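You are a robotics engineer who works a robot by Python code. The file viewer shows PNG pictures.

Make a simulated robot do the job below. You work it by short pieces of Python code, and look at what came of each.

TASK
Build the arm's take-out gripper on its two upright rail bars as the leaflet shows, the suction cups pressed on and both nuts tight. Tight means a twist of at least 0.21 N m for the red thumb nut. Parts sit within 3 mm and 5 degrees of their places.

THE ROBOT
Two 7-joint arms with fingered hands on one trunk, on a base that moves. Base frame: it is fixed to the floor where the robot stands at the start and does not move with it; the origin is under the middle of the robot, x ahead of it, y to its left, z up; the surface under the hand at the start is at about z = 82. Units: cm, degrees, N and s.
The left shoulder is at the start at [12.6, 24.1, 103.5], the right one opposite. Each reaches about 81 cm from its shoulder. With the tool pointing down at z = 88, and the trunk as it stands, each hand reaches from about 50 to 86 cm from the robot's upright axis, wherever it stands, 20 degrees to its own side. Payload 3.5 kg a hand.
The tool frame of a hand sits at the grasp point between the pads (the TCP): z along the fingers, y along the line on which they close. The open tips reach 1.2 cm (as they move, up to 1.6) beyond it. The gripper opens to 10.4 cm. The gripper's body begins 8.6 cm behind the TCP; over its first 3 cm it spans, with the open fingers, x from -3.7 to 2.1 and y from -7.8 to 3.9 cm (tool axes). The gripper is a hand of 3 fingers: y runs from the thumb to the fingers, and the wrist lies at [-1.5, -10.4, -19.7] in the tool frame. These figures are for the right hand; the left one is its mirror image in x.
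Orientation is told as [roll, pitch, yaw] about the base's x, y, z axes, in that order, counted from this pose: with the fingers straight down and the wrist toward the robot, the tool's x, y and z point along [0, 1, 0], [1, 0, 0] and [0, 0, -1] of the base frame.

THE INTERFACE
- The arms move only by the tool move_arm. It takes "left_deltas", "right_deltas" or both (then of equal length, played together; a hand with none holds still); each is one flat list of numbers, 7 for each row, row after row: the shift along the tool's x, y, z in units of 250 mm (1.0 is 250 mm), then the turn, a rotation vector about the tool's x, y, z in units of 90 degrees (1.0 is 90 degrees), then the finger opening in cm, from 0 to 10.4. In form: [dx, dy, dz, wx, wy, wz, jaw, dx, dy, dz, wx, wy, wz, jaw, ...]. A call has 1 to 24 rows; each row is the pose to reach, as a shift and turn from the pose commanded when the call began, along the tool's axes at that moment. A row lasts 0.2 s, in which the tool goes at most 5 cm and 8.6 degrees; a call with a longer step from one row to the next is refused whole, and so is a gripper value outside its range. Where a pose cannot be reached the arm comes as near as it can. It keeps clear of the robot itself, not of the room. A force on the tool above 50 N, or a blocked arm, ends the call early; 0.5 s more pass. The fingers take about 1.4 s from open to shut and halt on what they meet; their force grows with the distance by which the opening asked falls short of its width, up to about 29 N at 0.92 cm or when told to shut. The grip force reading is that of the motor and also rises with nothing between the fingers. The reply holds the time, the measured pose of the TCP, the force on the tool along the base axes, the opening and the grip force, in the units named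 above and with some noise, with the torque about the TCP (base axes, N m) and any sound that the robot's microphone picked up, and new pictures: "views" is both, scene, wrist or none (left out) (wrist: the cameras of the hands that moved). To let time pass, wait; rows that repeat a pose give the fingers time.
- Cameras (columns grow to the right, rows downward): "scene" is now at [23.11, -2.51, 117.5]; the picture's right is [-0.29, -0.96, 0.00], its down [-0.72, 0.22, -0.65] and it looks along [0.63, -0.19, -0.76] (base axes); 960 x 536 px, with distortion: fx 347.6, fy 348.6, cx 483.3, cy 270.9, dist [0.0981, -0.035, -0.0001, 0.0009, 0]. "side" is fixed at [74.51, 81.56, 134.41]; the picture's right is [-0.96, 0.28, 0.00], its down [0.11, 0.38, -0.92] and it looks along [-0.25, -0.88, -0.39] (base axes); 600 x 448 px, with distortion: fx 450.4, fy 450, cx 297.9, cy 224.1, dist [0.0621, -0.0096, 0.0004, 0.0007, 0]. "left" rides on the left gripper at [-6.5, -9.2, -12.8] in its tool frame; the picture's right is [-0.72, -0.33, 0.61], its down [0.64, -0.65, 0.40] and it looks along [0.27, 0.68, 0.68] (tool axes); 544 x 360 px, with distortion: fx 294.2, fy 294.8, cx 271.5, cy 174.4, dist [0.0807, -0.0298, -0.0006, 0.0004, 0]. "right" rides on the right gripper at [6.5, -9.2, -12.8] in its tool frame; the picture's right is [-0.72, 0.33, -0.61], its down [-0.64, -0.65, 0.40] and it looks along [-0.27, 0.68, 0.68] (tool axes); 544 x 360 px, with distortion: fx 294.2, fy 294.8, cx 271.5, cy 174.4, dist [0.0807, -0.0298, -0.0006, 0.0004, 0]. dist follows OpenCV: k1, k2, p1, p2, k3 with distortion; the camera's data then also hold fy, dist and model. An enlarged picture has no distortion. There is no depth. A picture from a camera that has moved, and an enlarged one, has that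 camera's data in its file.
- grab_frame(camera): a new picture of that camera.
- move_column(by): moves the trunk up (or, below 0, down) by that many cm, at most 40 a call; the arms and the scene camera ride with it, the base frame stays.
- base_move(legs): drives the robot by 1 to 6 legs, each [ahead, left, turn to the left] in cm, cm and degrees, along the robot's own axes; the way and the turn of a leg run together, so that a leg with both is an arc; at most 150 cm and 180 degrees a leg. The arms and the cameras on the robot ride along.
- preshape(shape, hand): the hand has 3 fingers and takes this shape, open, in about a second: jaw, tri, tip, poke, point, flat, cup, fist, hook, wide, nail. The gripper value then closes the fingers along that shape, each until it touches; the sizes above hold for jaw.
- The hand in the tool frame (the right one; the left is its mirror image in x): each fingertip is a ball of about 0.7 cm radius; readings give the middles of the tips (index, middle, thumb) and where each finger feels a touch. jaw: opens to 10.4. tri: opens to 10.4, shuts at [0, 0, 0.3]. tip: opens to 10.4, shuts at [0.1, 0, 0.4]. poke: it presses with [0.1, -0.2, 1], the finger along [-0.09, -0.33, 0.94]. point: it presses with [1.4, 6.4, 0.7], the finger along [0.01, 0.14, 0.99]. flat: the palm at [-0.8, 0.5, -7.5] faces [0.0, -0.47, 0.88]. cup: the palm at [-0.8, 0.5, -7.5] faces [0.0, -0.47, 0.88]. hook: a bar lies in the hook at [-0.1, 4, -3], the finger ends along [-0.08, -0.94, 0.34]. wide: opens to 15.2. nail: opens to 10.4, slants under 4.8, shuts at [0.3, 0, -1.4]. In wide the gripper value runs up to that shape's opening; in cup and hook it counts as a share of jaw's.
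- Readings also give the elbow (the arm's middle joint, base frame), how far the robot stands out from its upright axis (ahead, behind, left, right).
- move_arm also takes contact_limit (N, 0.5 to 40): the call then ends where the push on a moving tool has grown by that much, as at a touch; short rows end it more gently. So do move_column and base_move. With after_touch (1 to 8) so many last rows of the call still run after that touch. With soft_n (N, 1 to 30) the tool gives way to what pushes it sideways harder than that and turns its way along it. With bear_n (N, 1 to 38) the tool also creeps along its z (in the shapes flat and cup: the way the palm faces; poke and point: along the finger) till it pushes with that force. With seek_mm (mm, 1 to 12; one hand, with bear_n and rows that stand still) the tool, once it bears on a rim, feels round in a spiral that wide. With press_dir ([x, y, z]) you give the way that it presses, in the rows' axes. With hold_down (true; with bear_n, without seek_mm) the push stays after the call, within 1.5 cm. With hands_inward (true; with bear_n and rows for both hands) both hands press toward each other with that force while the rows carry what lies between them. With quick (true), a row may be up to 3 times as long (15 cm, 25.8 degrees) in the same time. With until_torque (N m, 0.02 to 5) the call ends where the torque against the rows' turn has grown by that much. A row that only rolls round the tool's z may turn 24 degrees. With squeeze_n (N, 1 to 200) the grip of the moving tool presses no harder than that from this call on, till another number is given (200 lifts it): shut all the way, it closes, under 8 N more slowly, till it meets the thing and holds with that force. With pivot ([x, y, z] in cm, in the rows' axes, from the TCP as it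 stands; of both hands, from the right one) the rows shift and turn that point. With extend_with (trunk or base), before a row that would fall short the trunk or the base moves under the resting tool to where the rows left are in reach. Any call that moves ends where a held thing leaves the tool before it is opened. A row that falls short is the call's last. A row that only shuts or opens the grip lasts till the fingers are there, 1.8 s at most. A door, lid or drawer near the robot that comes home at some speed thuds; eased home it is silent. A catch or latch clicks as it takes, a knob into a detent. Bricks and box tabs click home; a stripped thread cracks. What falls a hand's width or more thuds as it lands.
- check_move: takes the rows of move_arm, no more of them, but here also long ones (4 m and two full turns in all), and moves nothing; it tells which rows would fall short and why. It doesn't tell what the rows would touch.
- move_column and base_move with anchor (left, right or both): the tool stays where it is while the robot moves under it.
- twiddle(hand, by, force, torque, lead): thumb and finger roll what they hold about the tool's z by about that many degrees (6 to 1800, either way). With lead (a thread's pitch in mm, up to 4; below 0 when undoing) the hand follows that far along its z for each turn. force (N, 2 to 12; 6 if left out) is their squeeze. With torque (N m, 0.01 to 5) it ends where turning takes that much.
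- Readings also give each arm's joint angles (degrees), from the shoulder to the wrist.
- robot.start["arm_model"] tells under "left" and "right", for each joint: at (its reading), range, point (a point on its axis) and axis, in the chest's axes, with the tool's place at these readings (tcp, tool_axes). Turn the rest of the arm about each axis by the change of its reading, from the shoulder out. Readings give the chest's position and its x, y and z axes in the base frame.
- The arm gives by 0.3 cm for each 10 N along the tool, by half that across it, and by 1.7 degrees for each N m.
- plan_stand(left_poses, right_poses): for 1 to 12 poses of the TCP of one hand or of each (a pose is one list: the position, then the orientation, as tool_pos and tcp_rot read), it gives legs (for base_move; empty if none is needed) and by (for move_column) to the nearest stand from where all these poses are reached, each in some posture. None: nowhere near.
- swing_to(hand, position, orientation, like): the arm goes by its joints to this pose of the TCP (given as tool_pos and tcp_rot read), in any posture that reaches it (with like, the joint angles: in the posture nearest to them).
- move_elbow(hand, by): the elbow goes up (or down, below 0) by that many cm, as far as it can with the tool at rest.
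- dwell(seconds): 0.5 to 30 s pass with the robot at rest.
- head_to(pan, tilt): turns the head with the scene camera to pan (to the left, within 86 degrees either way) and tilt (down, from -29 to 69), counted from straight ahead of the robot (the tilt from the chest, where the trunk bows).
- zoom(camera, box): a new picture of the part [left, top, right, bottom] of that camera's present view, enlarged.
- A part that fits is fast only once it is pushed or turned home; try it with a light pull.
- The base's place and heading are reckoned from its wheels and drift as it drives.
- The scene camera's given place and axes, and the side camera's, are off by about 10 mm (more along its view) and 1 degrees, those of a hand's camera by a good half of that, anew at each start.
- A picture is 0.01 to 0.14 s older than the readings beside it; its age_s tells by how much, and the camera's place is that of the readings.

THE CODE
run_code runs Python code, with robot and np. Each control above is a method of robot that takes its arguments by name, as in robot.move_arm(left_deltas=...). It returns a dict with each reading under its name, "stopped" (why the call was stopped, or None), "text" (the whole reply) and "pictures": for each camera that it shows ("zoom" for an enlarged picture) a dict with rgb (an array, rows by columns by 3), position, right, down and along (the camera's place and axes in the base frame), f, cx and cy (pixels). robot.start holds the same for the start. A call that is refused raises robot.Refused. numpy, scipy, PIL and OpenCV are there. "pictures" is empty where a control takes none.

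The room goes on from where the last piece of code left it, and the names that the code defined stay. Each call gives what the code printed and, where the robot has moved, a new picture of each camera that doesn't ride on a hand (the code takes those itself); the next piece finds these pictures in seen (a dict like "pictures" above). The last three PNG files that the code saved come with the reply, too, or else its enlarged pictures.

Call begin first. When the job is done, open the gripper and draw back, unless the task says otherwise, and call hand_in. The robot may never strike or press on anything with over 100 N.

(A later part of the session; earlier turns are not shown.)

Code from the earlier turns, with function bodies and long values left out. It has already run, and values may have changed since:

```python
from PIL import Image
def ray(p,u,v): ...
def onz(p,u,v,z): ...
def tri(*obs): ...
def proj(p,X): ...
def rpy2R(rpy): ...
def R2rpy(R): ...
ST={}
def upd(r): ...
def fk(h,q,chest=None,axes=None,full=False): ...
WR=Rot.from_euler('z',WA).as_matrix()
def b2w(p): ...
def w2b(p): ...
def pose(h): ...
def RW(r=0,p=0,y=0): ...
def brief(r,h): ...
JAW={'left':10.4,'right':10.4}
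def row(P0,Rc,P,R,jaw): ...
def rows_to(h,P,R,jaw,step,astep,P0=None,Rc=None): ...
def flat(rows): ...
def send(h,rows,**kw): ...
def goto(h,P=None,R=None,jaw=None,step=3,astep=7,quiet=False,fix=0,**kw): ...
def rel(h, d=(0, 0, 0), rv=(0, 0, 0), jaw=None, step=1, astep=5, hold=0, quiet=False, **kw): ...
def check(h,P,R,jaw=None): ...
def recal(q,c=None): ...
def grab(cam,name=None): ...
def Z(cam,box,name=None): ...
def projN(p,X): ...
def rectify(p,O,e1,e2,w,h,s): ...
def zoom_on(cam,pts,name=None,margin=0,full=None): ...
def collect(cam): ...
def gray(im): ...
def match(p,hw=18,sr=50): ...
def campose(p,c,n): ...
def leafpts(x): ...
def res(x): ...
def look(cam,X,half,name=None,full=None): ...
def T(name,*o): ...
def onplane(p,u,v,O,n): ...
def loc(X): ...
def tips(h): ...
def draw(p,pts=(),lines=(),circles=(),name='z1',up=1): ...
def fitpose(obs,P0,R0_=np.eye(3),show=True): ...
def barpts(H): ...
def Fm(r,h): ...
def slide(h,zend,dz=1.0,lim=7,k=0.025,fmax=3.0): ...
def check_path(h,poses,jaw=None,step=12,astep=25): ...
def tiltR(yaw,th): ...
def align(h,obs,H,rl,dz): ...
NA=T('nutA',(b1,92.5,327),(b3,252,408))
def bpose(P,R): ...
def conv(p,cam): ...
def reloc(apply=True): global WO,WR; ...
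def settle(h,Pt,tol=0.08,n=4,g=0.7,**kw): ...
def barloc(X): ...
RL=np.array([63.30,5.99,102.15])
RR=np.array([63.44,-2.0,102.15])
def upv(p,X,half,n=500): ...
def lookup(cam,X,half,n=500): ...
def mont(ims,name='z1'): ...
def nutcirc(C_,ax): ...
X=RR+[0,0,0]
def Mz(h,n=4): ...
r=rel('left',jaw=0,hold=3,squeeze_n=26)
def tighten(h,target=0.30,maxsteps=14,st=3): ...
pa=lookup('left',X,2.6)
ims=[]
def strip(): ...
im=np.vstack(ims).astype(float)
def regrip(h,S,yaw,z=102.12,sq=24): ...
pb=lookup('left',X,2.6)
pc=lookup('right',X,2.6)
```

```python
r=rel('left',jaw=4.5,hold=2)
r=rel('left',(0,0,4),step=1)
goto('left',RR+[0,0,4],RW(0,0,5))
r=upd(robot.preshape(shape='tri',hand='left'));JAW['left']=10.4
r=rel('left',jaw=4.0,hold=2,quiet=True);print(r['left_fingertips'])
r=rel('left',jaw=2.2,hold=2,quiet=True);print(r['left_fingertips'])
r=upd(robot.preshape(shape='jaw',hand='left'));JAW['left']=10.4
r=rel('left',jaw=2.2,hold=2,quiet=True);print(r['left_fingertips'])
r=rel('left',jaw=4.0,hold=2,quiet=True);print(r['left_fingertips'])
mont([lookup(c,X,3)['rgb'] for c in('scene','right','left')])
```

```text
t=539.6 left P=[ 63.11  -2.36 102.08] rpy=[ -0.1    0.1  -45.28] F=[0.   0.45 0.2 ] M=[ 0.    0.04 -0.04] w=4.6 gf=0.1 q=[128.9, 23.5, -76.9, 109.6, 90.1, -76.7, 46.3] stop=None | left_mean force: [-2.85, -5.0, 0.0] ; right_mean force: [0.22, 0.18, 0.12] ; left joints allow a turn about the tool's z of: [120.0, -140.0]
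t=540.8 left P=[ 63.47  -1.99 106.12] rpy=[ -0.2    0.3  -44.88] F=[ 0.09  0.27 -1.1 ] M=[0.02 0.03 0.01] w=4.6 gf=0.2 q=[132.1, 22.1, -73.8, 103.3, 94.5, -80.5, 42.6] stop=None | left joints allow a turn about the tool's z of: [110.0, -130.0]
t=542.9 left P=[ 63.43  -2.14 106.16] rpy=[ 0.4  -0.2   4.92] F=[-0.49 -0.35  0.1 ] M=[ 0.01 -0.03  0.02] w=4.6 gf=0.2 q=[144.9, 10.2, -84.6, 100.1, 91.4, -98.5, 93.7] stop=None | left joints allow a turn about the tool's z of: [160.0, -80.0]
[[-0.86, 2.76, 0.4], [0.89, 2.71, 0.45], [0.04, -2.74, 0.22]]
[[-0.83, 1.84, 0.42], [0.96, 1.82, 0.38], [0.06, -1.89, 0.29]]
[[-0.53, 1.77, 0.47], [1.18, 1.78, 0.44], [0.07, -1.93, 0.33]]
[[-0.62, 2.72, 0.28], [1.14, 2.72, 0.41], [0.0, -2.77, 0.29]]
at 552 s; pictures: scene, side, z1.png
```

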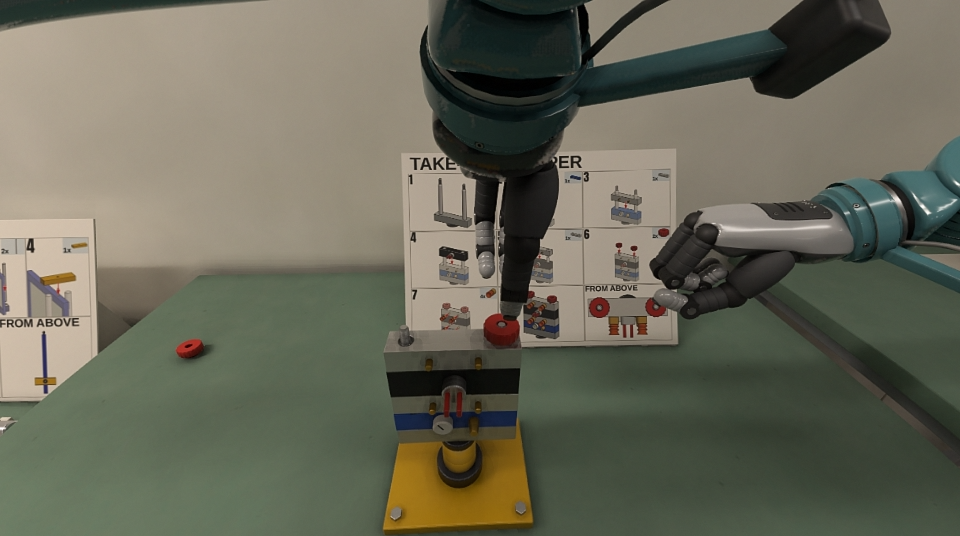

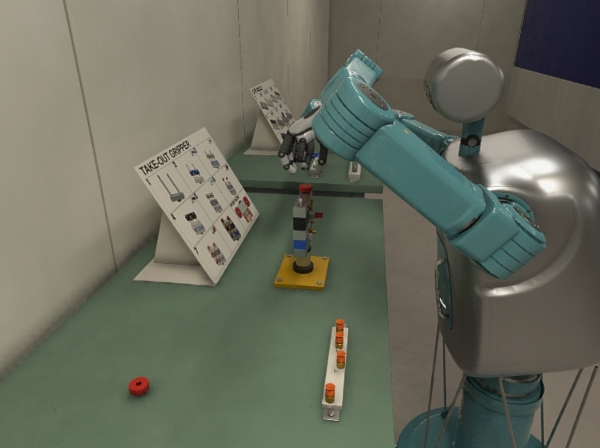

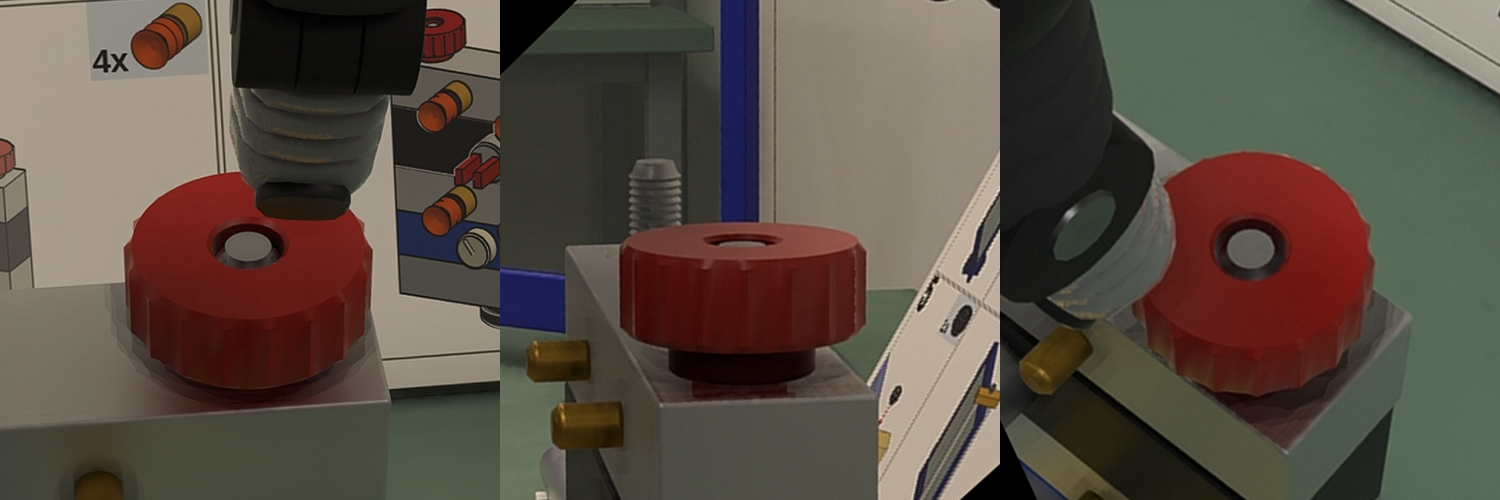

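```python
def regrip(h,S,yaw,z=102.15,sq=28):
    rel(h,jaw=4.2,hold=2,quiet=True)
    Rn=RW(0,0,yaw);tg=np.array([S[0],S[1],z])-Rn[:,1]*0.08
    goto(h,tg,Rn,astep=6,step=1,quiet=True);settle(h,tg,tol=0.1,n=4)
    r=rel(h,jaw=0,hold=3,squeeze_n=sq)
def tighten(h,S,target=0.30,maxsteps=14,st=4,strips=None):
    M,F_,r=Mz(h,1)
    for i in range(maxsteps):
        r=rel(h,np.clip(F_*0.018,-0.12,0.12),rv=(0,0,-st),hold=1,quiet=True);ex=[l for l in r['text'].split('\n') if 'sound' in l or 'crack' in l or 'heard' in l or 'stop' in l]
        M,F_,r=Mz(h,3);P,R=pose(h);Ms=M[2]+np.cross((P-S)/100,F_)[2]
        print(R2rpy(R)[2].round(1),'Mstud %.3f'%Ms,'M',M,'F',F_,r[h+'_grip_width'],(P-S)[:2],ex)
        if strips is not None: strips.append(lookup('right',S+[0,0,-0.6],1.8,700)['rgb'][290:400])
        if Ms>=target or ex or np.linalg.norm(F_)>12: break
    return Ms
r=upd(robot.preshape(shape='tri',hand='left'));JAW['left']=10.4
regrip('left',RR,8)
sp=[];tighten('left',RR,maxsteps=11,strips=sp)
im=np.vstack(sp).astype(float);Image.fromarray((255*(im/255)**0.6).astype(np.uint8)).save('z1.png')
```

```text
settle 3 [0.02 0.04 0.04]
t=559.6 left P=[ 63.36  -1.96 102.16] rpy=[-0.1   0.1   8.22] F=[-0.27 -0.58  0.3 ] M=[-0.03 -0.06 -0.08] w=2.16 gf=27.7 q=[141.6, 10.0, -87.3, 105.0, 88.8, -97.6, 101.6] stop=None | left_mean force: [0.18, 0.19, 0.04] ; left_touch: [[-0.62, 1.4, 0.36], [0.7, 1.31, 0.38], [0.02, -1.45, 0.27]] ; right_mean force: [0.04, -0.02, 0.06] ; left joints allow a turn about the tool's z of: [170.0, -90.0]
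4.0 Mstud 0.010 M [-0.01 -0.03  0.01] F [-0.28  0.72 -0.04] 2.1 [-0.06  0.04] []
0.4 Mstud 0.124 M [ 0.03 -0.01  0.12] F [-0.99  0.85  0.1 ] 2.08 [-0.06  0.08] []
-3.3 Mstud 0.239 M [ 0.04 -0.02  0.24] F [-1.07  2.7   0.12] 2.09 [-0.06  0.07] []
-7.3 Mstud 0.227 M [-0.   -0.03  0.23] F [-0.71  0.49  0.17] 2.08 [-0.04  0.02] []
-11.4 Mstud 0.245 M [ 0.   -0.04  0.25] F [-0.92  2.46 -0.05] 2.08 [-0.04 -0.02] []
-15.3 Mstud 0.246 M [ 0.02 -0.06  0.25] F [-0.5   0.87 -0.01] 2.05 [-0.04  0.02] []
-19.2 Mstud 0.238 M [ 0.   -0.04  0.24] F [1.51 2.2  1.22] 2.08 [-0.04  0.05] []
-23.4 Mstud 0.227 M [ 0.01 -0.03  0.23] F [ 0.05 -0.    0.17] 2.03 [-0.14  0.21] []
-27.3 Mstud 0.260 M [ 0.01 -0.03  0.26] F [-0.12  0.1   0.06] 2.06 [-0.13  0.21] []
-31.2 Mstud 0.270 M [-0.03 -0.07  0.27] F [ 0.11 -0.06 -0.03] 2.05 [-0.14  0.21] []
-35.0 Mstud 0.277 M [ 0.01 -0.05  0.28] F [-0.5   2.47 -0.17] 2.05 [-0.14  0.19] []
at 585 s; pictures: scene, side, z1.png
```

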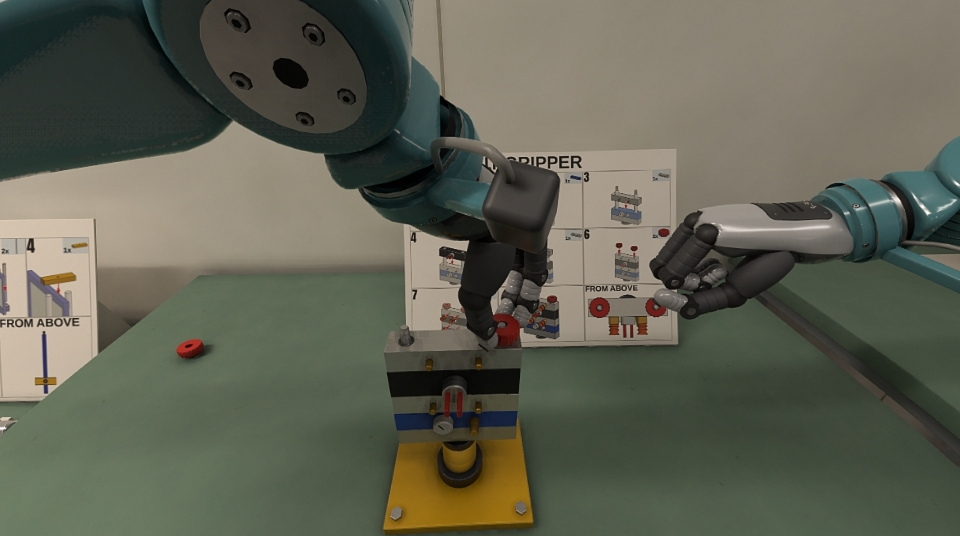

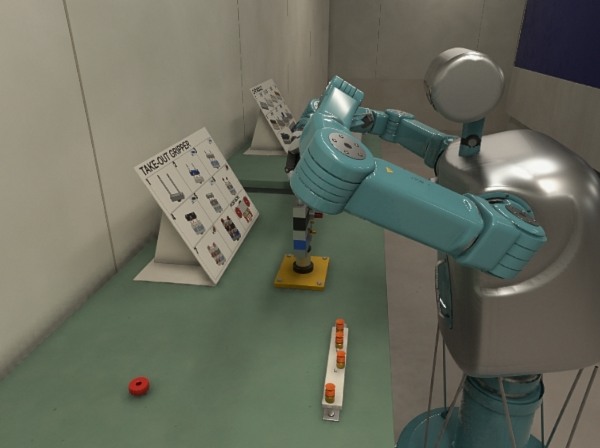

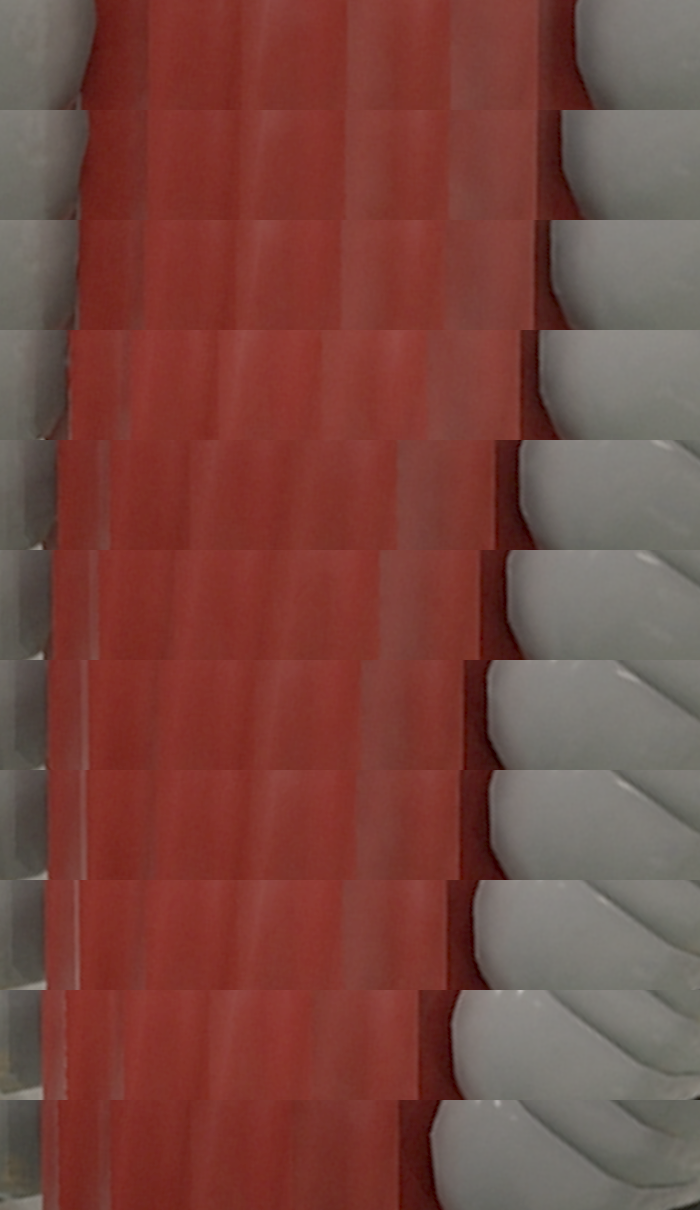

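```python
tighten('left',RR,maxsteps=4,target=0.30)
r=rel('left',jaw=4.5,hold=2)
r=rel('left',(0,0,4),step=1)
goto('left',[68,18,106],RW(0,0,-10),step=2.5)
goto('left',[78,38,94],RW(0,0,0),step=2.5)
r=upd(robot.preshape(shape='tip',hand='left'));JAW['left']=10.4
Rn=RW(0,0,0)
goto('left',[NA[0],NA[1],87],Rn,jaw=4.2,step=2)
upd(robot.head_to(pan=30,tilt=35))
p2=look('scene',NA+[0,0,2],5);draw(p2,pts=[NA],circles=[(NA,[0,0,1],1.5)]+[(t,None,.7) for t in tips('left')],name='z2')
p3=look('side',NA+[0,0,2],5);draw(p3,pts=[NA],circles=[(NA,[0,0,1],1.5)]+[(t,None,.7) for t in tips('left')],name='z3');
```

```text
-39.3 Mstud 0.354 M [ 0.   -0.05  0.36] F [ 0.36  1.15 -0.12] 2.04 [-0.12  0.24] []
t=589.2 left P=[ 63.27  -1.81 102.14] rpy=[ -0.2   -0.1  -39.78] F=[-0.05 -0.13  0.5 ] M=[ 0.01  0.   -0.02] w=4.55 gf=0.1 q=[131.1, 23.9, -79.3, 110.6, 89.1, -76.9, 52.3] stop=None | left_mean force: [0.98, 0.12, -0.22] ; right_mean force: [0.0, 0.03, -0.11] ; left joints allow a turn about the tool's z of: [130.0, -140.0]
t=590.5 left P=[ 63.56  -1.95 106.2 ] rpy=[ -0.3    0.3  -39.88] F=[0.54 0.04 0.1 ] M=[-0.03  0.01  0.03] w=4.55 gf=0.2 q=[134.1, 22.3, -76.0, 104.2, 94.0, -80.7, 48.2] stop=None | left joints allow a turn about the tool's z of: [110.0, -120.0]
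t=592.7 left P=[ 67.66  18.09 105.88] rpy=[-0.2  -0.1  -9.68] F=[-0.94 -0.13  0.9 ] M=[-0.   -0.01 -0.04] w=4.55 gf=0.1 q=[136.8, 49.5, -80.0, 113.0, 90.1, -90.6, 55.4] stop=None | left joints allow a turn about the tool's z of: [130.0, -130.0]
t=595.3 left P=[78.1  37.93 93.99] rpy=[-0.2   0.   -0.28] F=[0.58 0.17 0.  ] M=[-0.    0.03  0.  ] w=4.55 gf=0.0 q=[122.7, 66.4, -89.9, 94.1, 79.8, -70.7, 29.3] stop=None | left joints allow a turn about the tool's z of: [90.0, -130.0]
t=597.7 left P=[82.4  42.56 86.87] rpy=[ 0.2  -0.2   0.12] F=[-0.54 -0.49 -0.9 ] M=[ 0.02 -0.04 -0.05] w=4.1 gf=0.0 q=[112.9, 63.4, -90.9, 80.1, 79.7, -58.9, 19.6] stop=None | left joints allow a turn about the tool's z of: [60.0, -110.0]
at 599 s; pictures: scene, side, z2.png, z3.png
```

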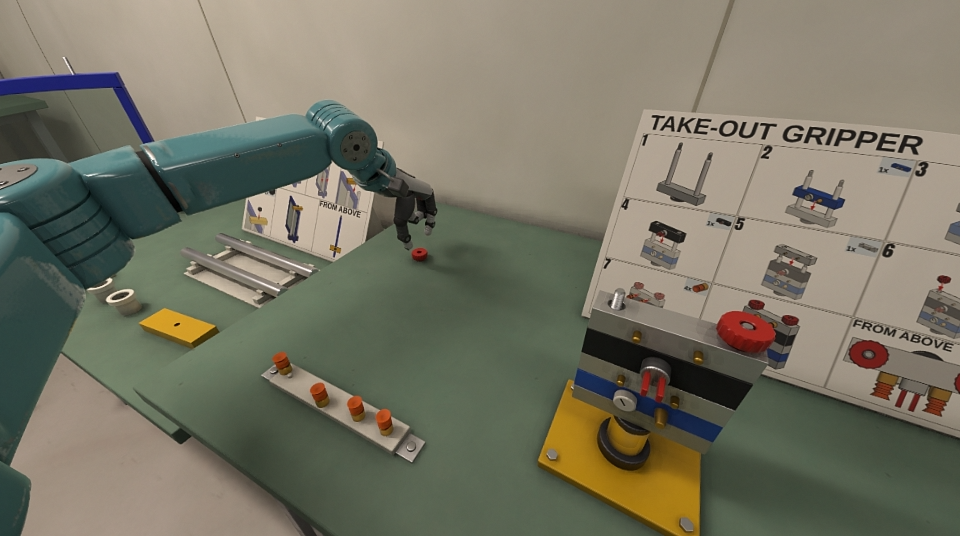

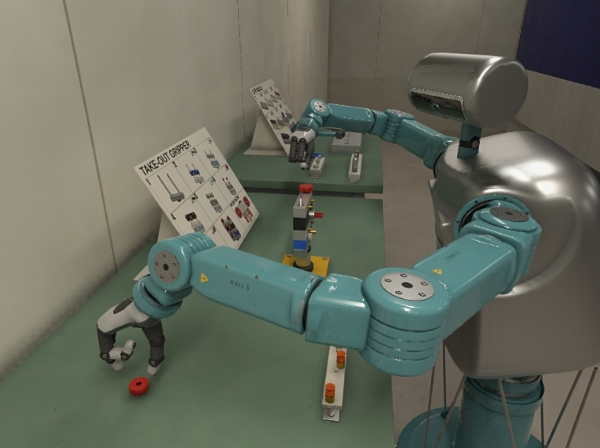

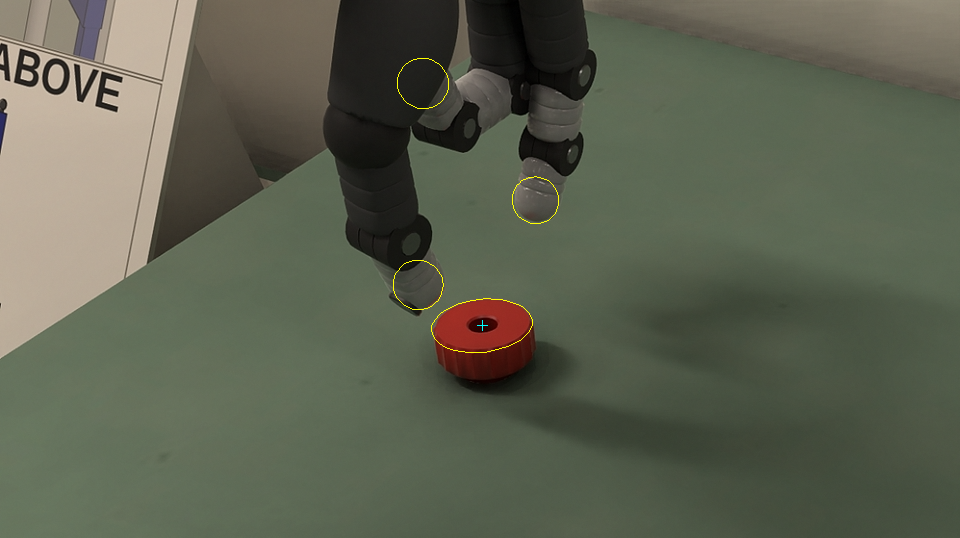

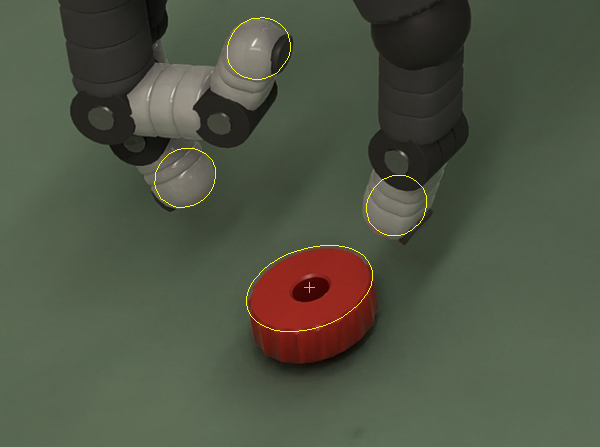

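```python
GP=np.array([NA[0],NA[1],83.5])
P,R=pose('left')
r=rel('left',GP+[0,0,0.3]-P,step=0.6,contact_limit=3)
settle('left',GP,tol=0.07,n=5)
r=rel('left',jaw=0,hold=3,squeeze_n=10)
r=rel('left',(0,0,2),step=0.6,hold=2)
assert 2.2<r['left_grip_width']<3
goto('left',[76,34,97],RW(0,0,-5),step=2)
goto('left',[66,16,106],RW(0,0,-10),step=2)
goto('left',RL+[0,0.1,2.1],RW(0,0,-10),step=2)
goto('right',[64,-13,101],RW(0,-30,66),step=2)
upd(robot.head_to(pan=5,tilt=30))
X=RL+[0,0,0.7]
U3=[lookup(c,X,2.6) for c in('scene','right','left')]
mont([draw(u,lines=[(RL-[0,0,2],RL+[0,0,3])],name=None) for u in U3],'z1')
print([u['right'] for u in U3],pose('left')[0])
```

```text
t=600.7 left P=[82.28 42.76 83.95] rpy=[ 0.2  -0.3   0.12] F=[-0.01 -0.89 -0.2 ] M=[ 0.05  0.   -0.01] w=4.25 gf=0.2 q=[109.4, 64.2, -91.4, 81.0, 78.1, -55.1, 20.8] stop=None | left joints allow a turn about the tool's z of: [60.0, -110.0]
settle 4 [-0.02  0.02  0.13]
t=605.1 left P=[82.34 42.66 83.51] rpy=[ 0.2  -0.3   0.12] F=[-0.36 -0.62 -0.3 ] M=[-0.04 -0.01  0.  ] w=2.79 gf=9.9 q=[108.5, 63.6, -92.2, 80.4, 77.9, -53.8, 21.2] stop=None | left_mean force: [0.05, 0.11, 0.17] ; left_touch: [[-0.11, 1.38, 0.28], -, [0.14, -1.45, 0.35]] ; right_mean force: [0.21, -0.1, 0.16] ; left joints allow a turn about the tool's z of: [60.0, -110.0]
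t=606.4 left P=[82.23 42.64 85.47] rpy=[ 0.1  -0.3   0.12] F=[ 0.31  0.04 -1.1 ] M=[-0.   -0.02 -0.03] w=2.79 gf=9.0 q=[110.3, 63.9, -91.0, 80.7, 78.6, -56.6, 20.4] stop=None | left_mean force: [0.04, 0.46, 0.3] ; left_touch: [[-0.11, 1.41, 0.31], -, [0.05, -1.49, 0.29]] ; right_mean force: [0.35, 0.07, 0.0] ; left joints allow a turn about the tool's z of: [60.0, -110.0]
t=608.5 left P=[76.02 33.89 96.98] rpy=[-0.    0.1  -4.88] F=[-0.18 -0.54  0.5 ] M=[-0.01 -0.    0.04] w=2.79 gf=9.5 q=[124.1, 65.2, -86.2, 99.8, 81.7, -75.7, 31.0] stop=None | left_touch: [[-0.07, 1.37, 0.33], -, [0.03, -1.46, 0.33]] ; left joints allow a turn about the tool's z of: [100.0, -140.0]
t=611.4 left P=[ 66.14  16.22 105.86] rpy=[  0.     0.3  -10.08] F=[ 1.07 -0.37  0.3 ] M=[-0.04 -0.04  0.  ] w=2.75 gf=10.2 q=[139.9, 47.4, -80.7, 115.0, 92.3, -91.3, 59.5] stop=None | left_touch: [[-0.16, 1.4, 0.29], -, [-0.01, -1.48, 0.31]] ; left joints allow a turn about the tool's z of: [140.0, -130.0]
t=613.0 left P=[ 63.13   6.06 104.51] rpy=[-0.2  -0.1  -9.98] F=[0.36 0.4  0.5 ] M=[0.   0.   0.01] w=2.75 gf=10.0 q=[140.9, 31.0, -81.5, 116.4, 91.0, -91.2, 77.4] stop=None | left_touch: [[-0.08, 1.37, 0.3], -, [-0.06, -1.48, 0.31]] ; left joints allow a turn about the tool's z of: [160.0, -130.0]
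t=614.2 right P=[ 63.98 -13.06 101.03] rpy=[  0.1  -30.    65.82] F=[-0.49 -0.35  0.2 ] M=[ 0.   -0.01  0.  ] w=0.02 gf=0.1 q=[132.3, 70.9, -97.0, 126.1, 123.2, -32.9, -18.3] stop=None | left_touch: [[-0.09, 1.4, 0.24], -, [0.06, -1.49, 0.3]] ; right joints allow a turn about the tool's z of: [10.0, -180.0]
[array([ 0.23, -0.97,  0.  ]), array([ 0.94, -0.35,  0.  ]), array([ 0.41, -0.91,  0.  ])] [ 63.13   6.08 104.51]
at 615 s; pictures: scene, side, z1.png
```

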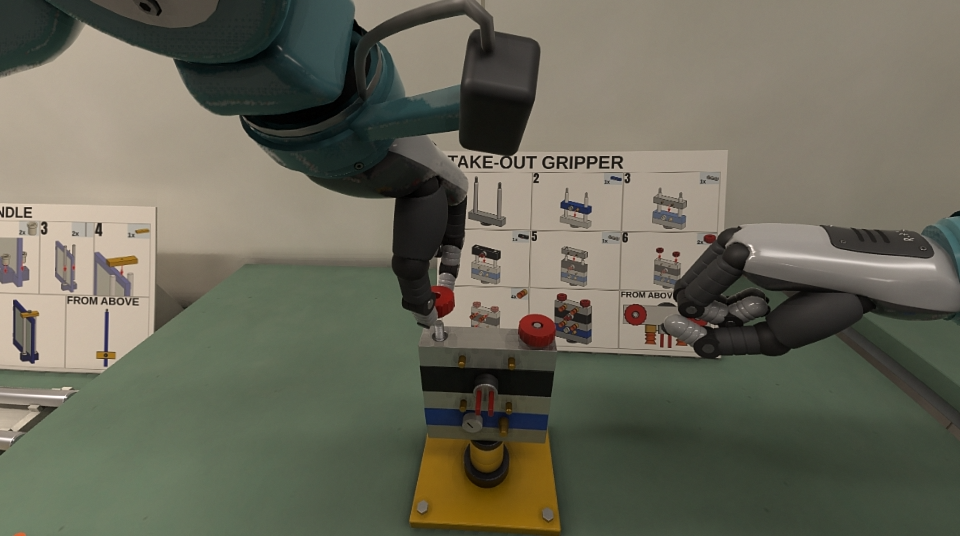

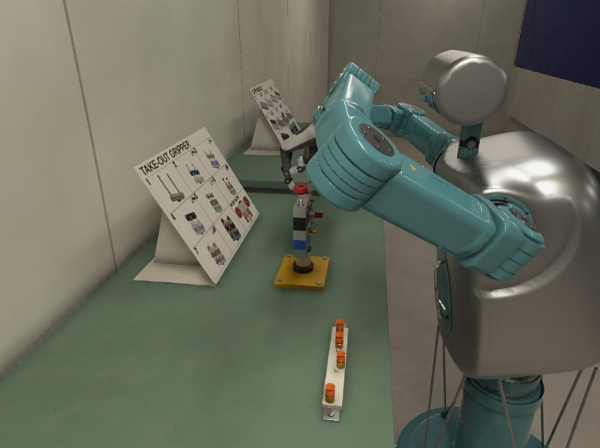

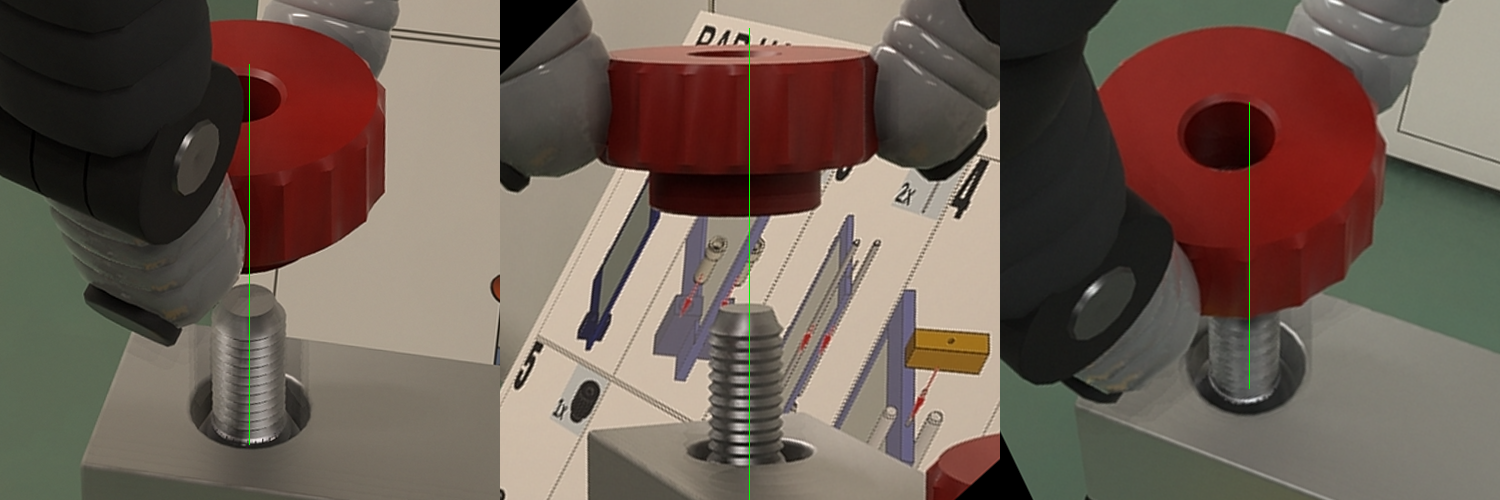

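```python
tg=np.array([63.21,5.98,103.7])
rel('left',tg-pose('left')[0],step=0.4)
settle('left',tg,tol=0.06,n=5)
U3=[lookup(c,X,2.6) for c in('scene','right','left')]
mont([draw(u,lines=[(RL-[0,0,2],RL+[0,0,3])],name=None) for u in U3],'z1')
r=rel('left',(0,0,-1.8),step=0.1,contact_limit=2.0,hold=2)
X=RL.copy()
U3=[lookup(c,X,2.6) for c in('scene','right','left')]
mont([draw(u,lines=[(RL-[0,0,2],RL+[0,0,3])],name=None) for u in U3],'z2')
```

```text
t=616.4 left P=[ 63.28   5.86 103.69] rpy=[ -0.2   -0.1  -10.08] F=[-1.93 -1.28 -0.6 ] M=[0.05 0.01 0.01] w=2.73 gf=10.0 q=[140.0, 31.0, -82.1, 117.3, 89.9, -90.6, 78.2] stop=None | left_touch: [[-0.09, 1.43, 0.26], -, [0.08, -1.6, 0.27]] ; left joints allow a turn about the tool's z of: [170.0, -130.0]
settle 4 [ 0.03  0.05 -0.09]
t=622.2 left P=[ 63.24   5.9  102.56] rpy=[ -0.2   -0.2  -10.08] F=[ 0.18 -0.14  1.8 ] M=[0. 0. 0.] w=2.6 gf=9.9 q=[138.7, 31.4, -82.7, 119.2, 88.3, -89.9, 79.5] stop=stopped in row 16 (left hand): the force on the tool changed by as much as was asked; the commanded pose now lies on the row's line, as far along as the tool got | left_touch: [[0.04, 1.46, 0.4], -, [-0.11, -1.54, 0.3]] ; left joints allow a turn about the tool's z of: [170.0, -140.0] ; stopped in row 16 (left hand): the force on the tool changed by as much as was asked; the commanded pose now lies on the row's line, as far along as the tool got
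at 622 s; pictures: scene, side, z1.png, z2.png
```

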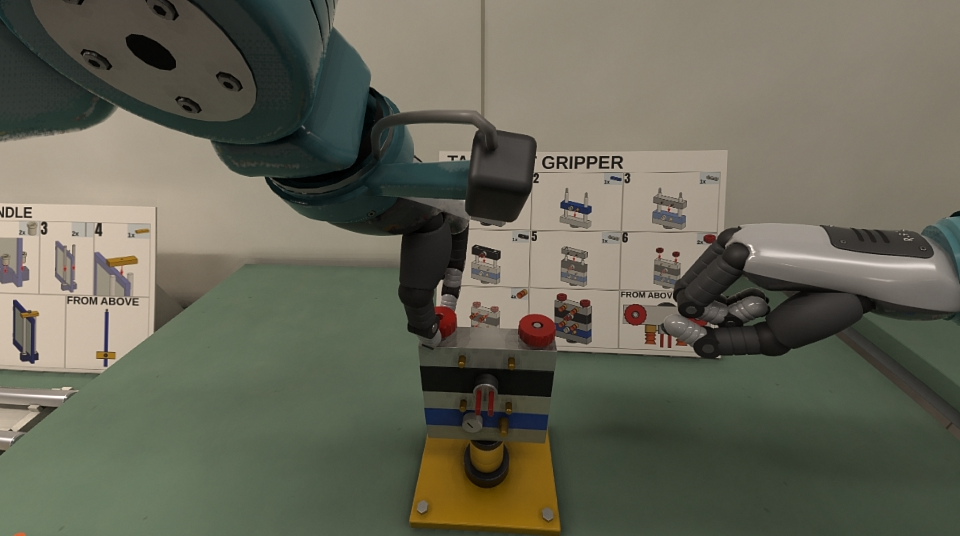

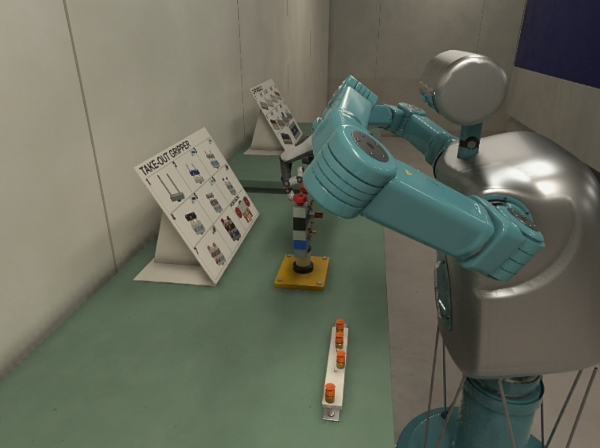

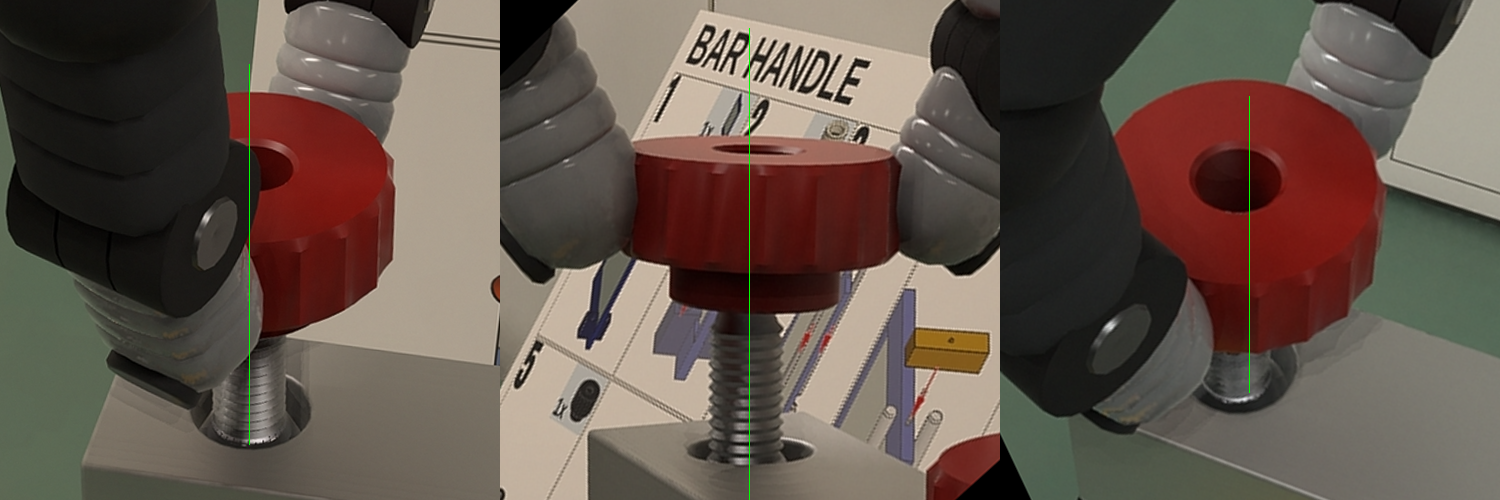

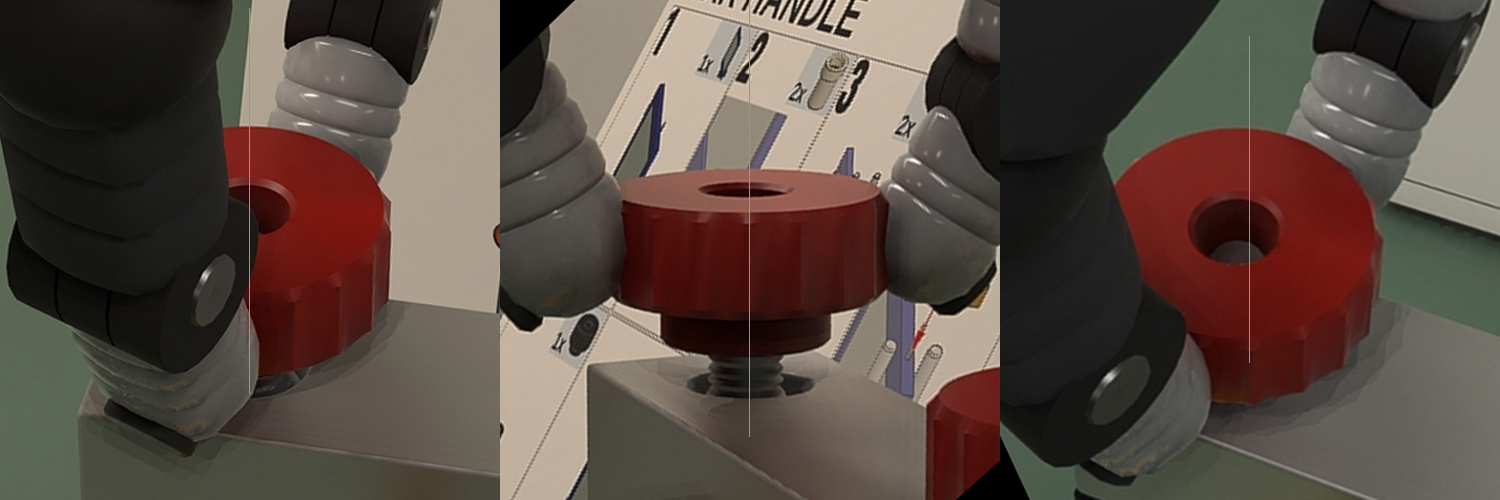

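```python
r=upd(robot.twiddle(hand='left',by=360,force=6,torque=0.1,lead=1.5));brief(r,'left');JAW['left']=r['left_grip_width']
U3=[lookup(c,X,2.6) for c in('scene','right','left')]
mont([u['rgb'] for u in U3],'z1')
if not r['stopped']:
    r=upd(robot.twiddle(hand='left',by=800,force=6,torque=0.08,lead=1.5));brief(r,'left');JAW['left']=r['left_grip_width']
    U3=[lookup(c,X,2.6) for c in('scene','right','left')]
    mont([u['rgb'] for u in U3],'z2')
```

```text
t=646.6 left P=[ 63.33   5.81 102.33] rpy=[ -0.2   -0.2  -10.08] F=[-0.05 -0.13  0.7 ] M=[0.04 0.02 0.  ] w=3.38 gf=0.0 q=[138.5, 31.4, -82.8, 119.3, 88.1, -89.8, 79.7] stop=None | fingers rolled: 360.0 ; strokes: 12
t=681.1 left P=[ 63.24   5.9  102.01] rpy=[ -0.2   -0.2  -10.08] F=[0.9  0.22 0.1 ] M=[ 0.01 -0.02  0.  ] w=3.21 gf=0.2 q=[138.3, 31.4, -82.9, 119.6, 87.8, -89.7, 79.9] stop=the twist at the wrist rose to the torque asked for | left_mean force: [0.36, 0.03, -0.17] ; right_mean force: [0.0, -0.11, -0.03] ; fingers rolled: 614.0 ; strokes: 16 ; stopped: the twist at the wrist rose to the torque asked for
at 681 s; pictures: scene, side, z1.png, z2.png
```

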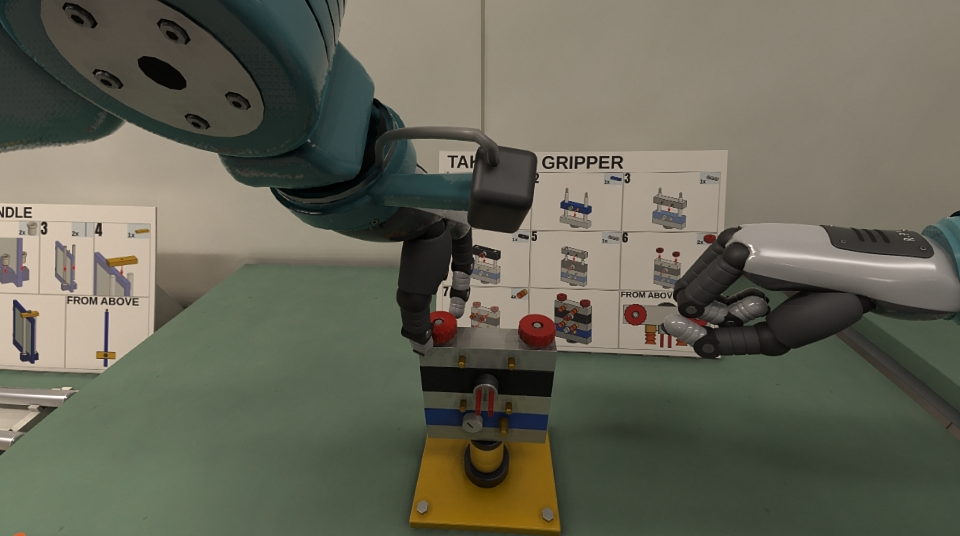

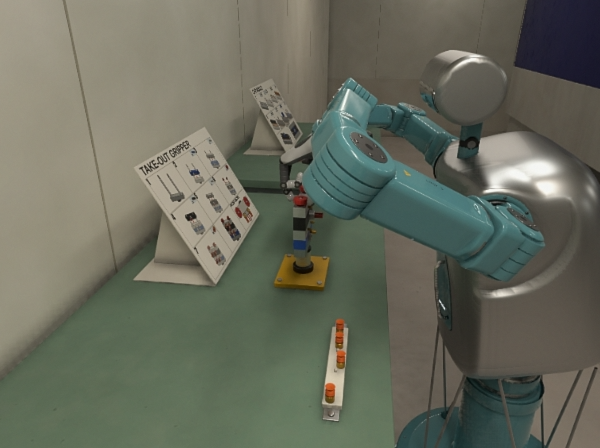

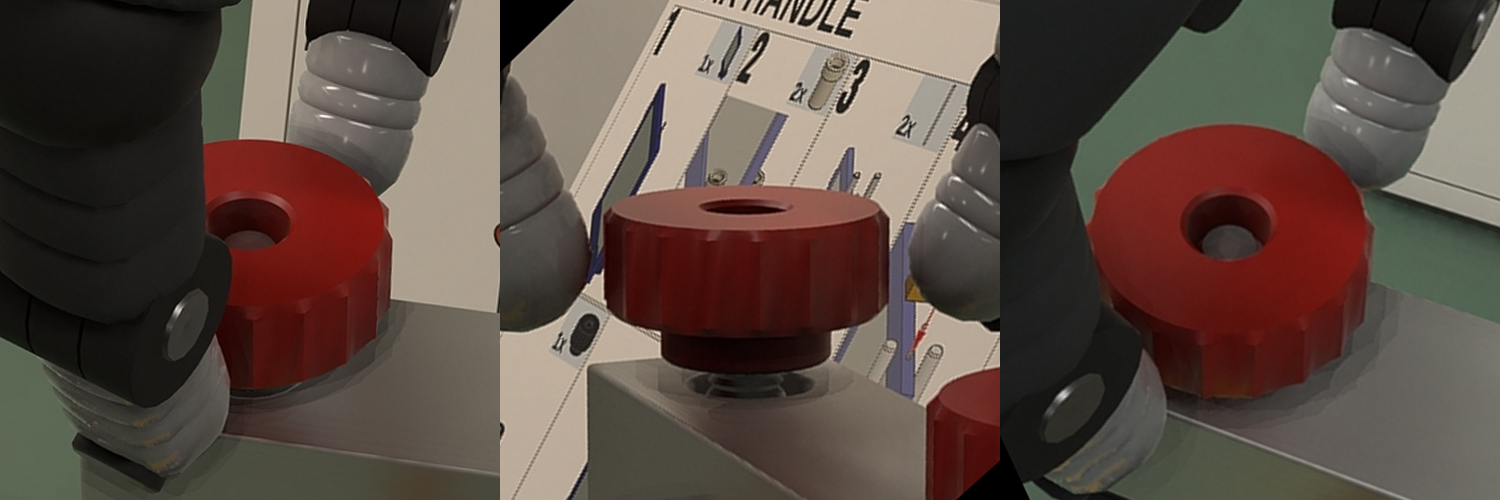

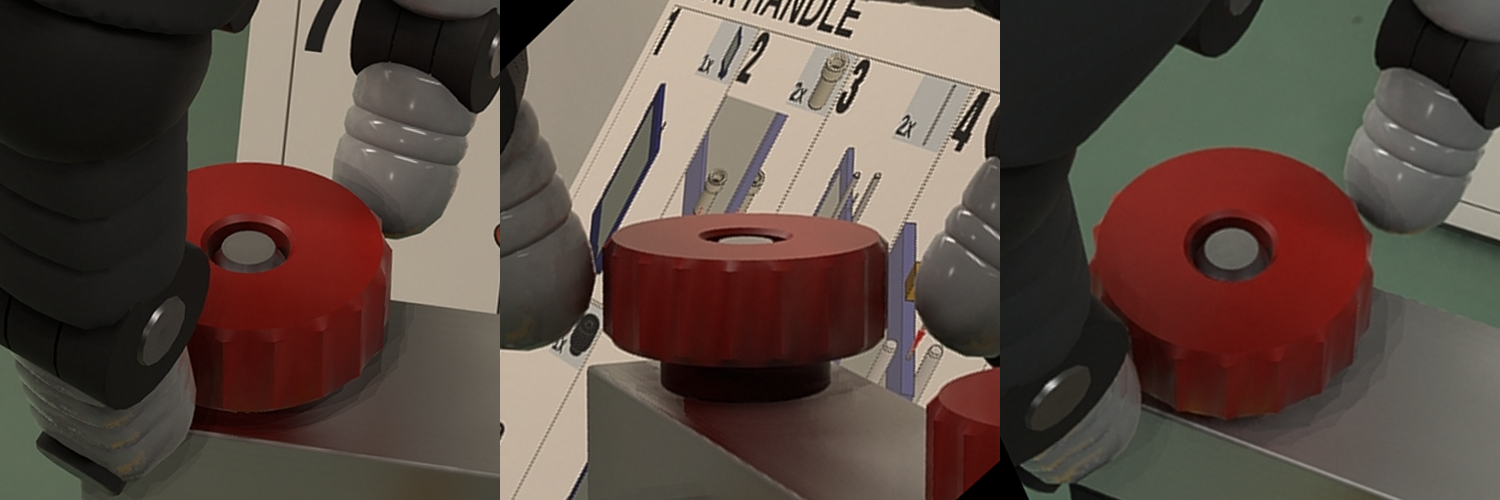

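```python
r=rel('left',jaw=4.4,hold=2,quiet=True)
r=rel('left',(0,0,4),step=1,quiet=True)
goto('left',RL+[0,0,4],RW(0,0,10),quiet=True)
r=upd(robot.preshape(shape='tri',hand='left'));JAW['left']=10.4
SL=RL+[-0.03,-0.05,0]
regrip('left',SL,12)
ms=tighten('left',SL,maxsteps=11,st=5)
if ms<0.29:
    regrip('left',SL,12)
    sp=[];ms=tighten('left',SL,maxsteps=12,st=4.5,strips=sp)
    im=np.vstack(sp).astype(float);Image.fromarray((255*(im/255)**0.6).astype(np.uint8)).save('z1.png')
```

```text
settle 3 [ 0.02 -0.05 -0.12]
t=693.0 left P=[ 63.21   5.85 102.01] rpy=[ 0.3  -0.3  12.12] F=[-0.82 -1.29  0.1 ] M=[-0.01  0.03  0.02] w=2.21 gf=27.7 q=[142.5, 23.2, -87.2, 115.8, 89.9, -100.1, 102.1] stop=None | left_mean force: [-0.33, -0.58, 0.16] ; left_touch: [[-0.52, 1.18, 0.31], [0.72, 1.39, 0.3], [0.01, -1.42, 0.21]] ; right_mean force: [0.0, -0.02, -0.02] ; left joints allow a turn about the tool's z of: [200.0, -120.0]
7.2 Mstud 0.115 M [0.03 0.   0.12] F [-3.02 -0.06 -1.62] 2.02 [-0.07 -0.05] []
2.3 Mstud 0.098 M [ 0.03 -0.02  0.1 ] F [-1.85 -0.69 -0.47] 1.98 [-0.06 -0.13] []
-2.6 Mstud 0.151 M [-0.01 -0.05  0.15] F [-1.09 -3.39 -0.04] 1.94 [-0.23 -0.32] []
-7.4 Mstud 0.155 M [-0.03 -0.05  0.15] F [-1.58 -2.5  -0.17] 1.94 [-0.27 -0.31] []
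-12.7 Mstud 0.154 M [-0.   -0.03  0.16] F [-1.08  0.24 -0.07] 1.93 [-0.21 -0.2 ] []
-17.7 Mstud 0.172 M [-0.   -0.02  0.17] F [-0.14 -2.68 -0.04] 2.03 [-0.22 -0.16] []
-22.5 Mstud 0.178 M [0.01 0.03 0.18] F [-3.4  -0.06 -0.01] 2.01 [-0.21 -0.17] []
-27.4 Mstud 0.162 M [0.03 0.03 0.17] F [-0.27  2.29  0.1 ] 2.0 [-0.3  -0.26] []
-32.3 Mstud 0.197 M [-0.   -0.01  0.2 ] F [-0.76  1.07  0.03] 1.95 [-0.4  -0.23] []
-37.3 Mstud 0.238 M [-0.01 -0.03  0.24] F [-0.5   0.58 -0.03] 1.92 [-0.33 -0.08] []
-42.5 Mstud 0.215 M [ 0.   -0.01  0.22] F [-0.09  0.47  0.01] 1.91 [-0.34 -0.05] []
settle 1 [0.07 0.01 0.04]
t=725.1 left P=[ 63.24   5.9  102.16] rpy=[-0.1   0.2  11.42] F=[-0.76  0.18  0.3 ] M=[0.01 0.   0.  ] w=2.22 gf=22.0 q=[143.3, 23.9, -86.8, 115.6, 90.9, -99.7, 101.1] stop=None | left_mean force: [-0.05, 0.11, 0.0] ; left_touch: [[-0.54, 1.3, 0.38], [0.75, 1.4, 0.3], [0.0, -1.36, 0.28]] ; right_mean force: [0.15, 0.03, 0.17] ; left joints allow a turn about the tool's z of: [200.0, -120.0]
7.4 Mstud 0.049 M [-0.    0.01  0.05] F [-2.53  0.27  0.15] 1.92 [-0.16 -0.02] []
3.0 Mstud 0.219 M [ 0.03 -0.02  0.22] F [-1.19  2.48  0.02] 1.94 [-0.19  0.  ] []
-1.2 Mstud 0.250 M [ 0.01 -0.01  0.25] F [-1.12 -0.36  0.  ] 1.98 [-0.2  -0.03] []
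-5.7 Mstud 0.261 M [ 0.02 -0.02  0.26] F [-1.17 -1.77  0.02] 1.98 [-0.22  0.01] []
-9.9 Mstud 0.309 M [-0.01  0.    0.31] F [-0.09  0.43 -0.09] 1.99 [-0.21  0.03] []
at 736 s; pictures: scene, side, z1.png
```

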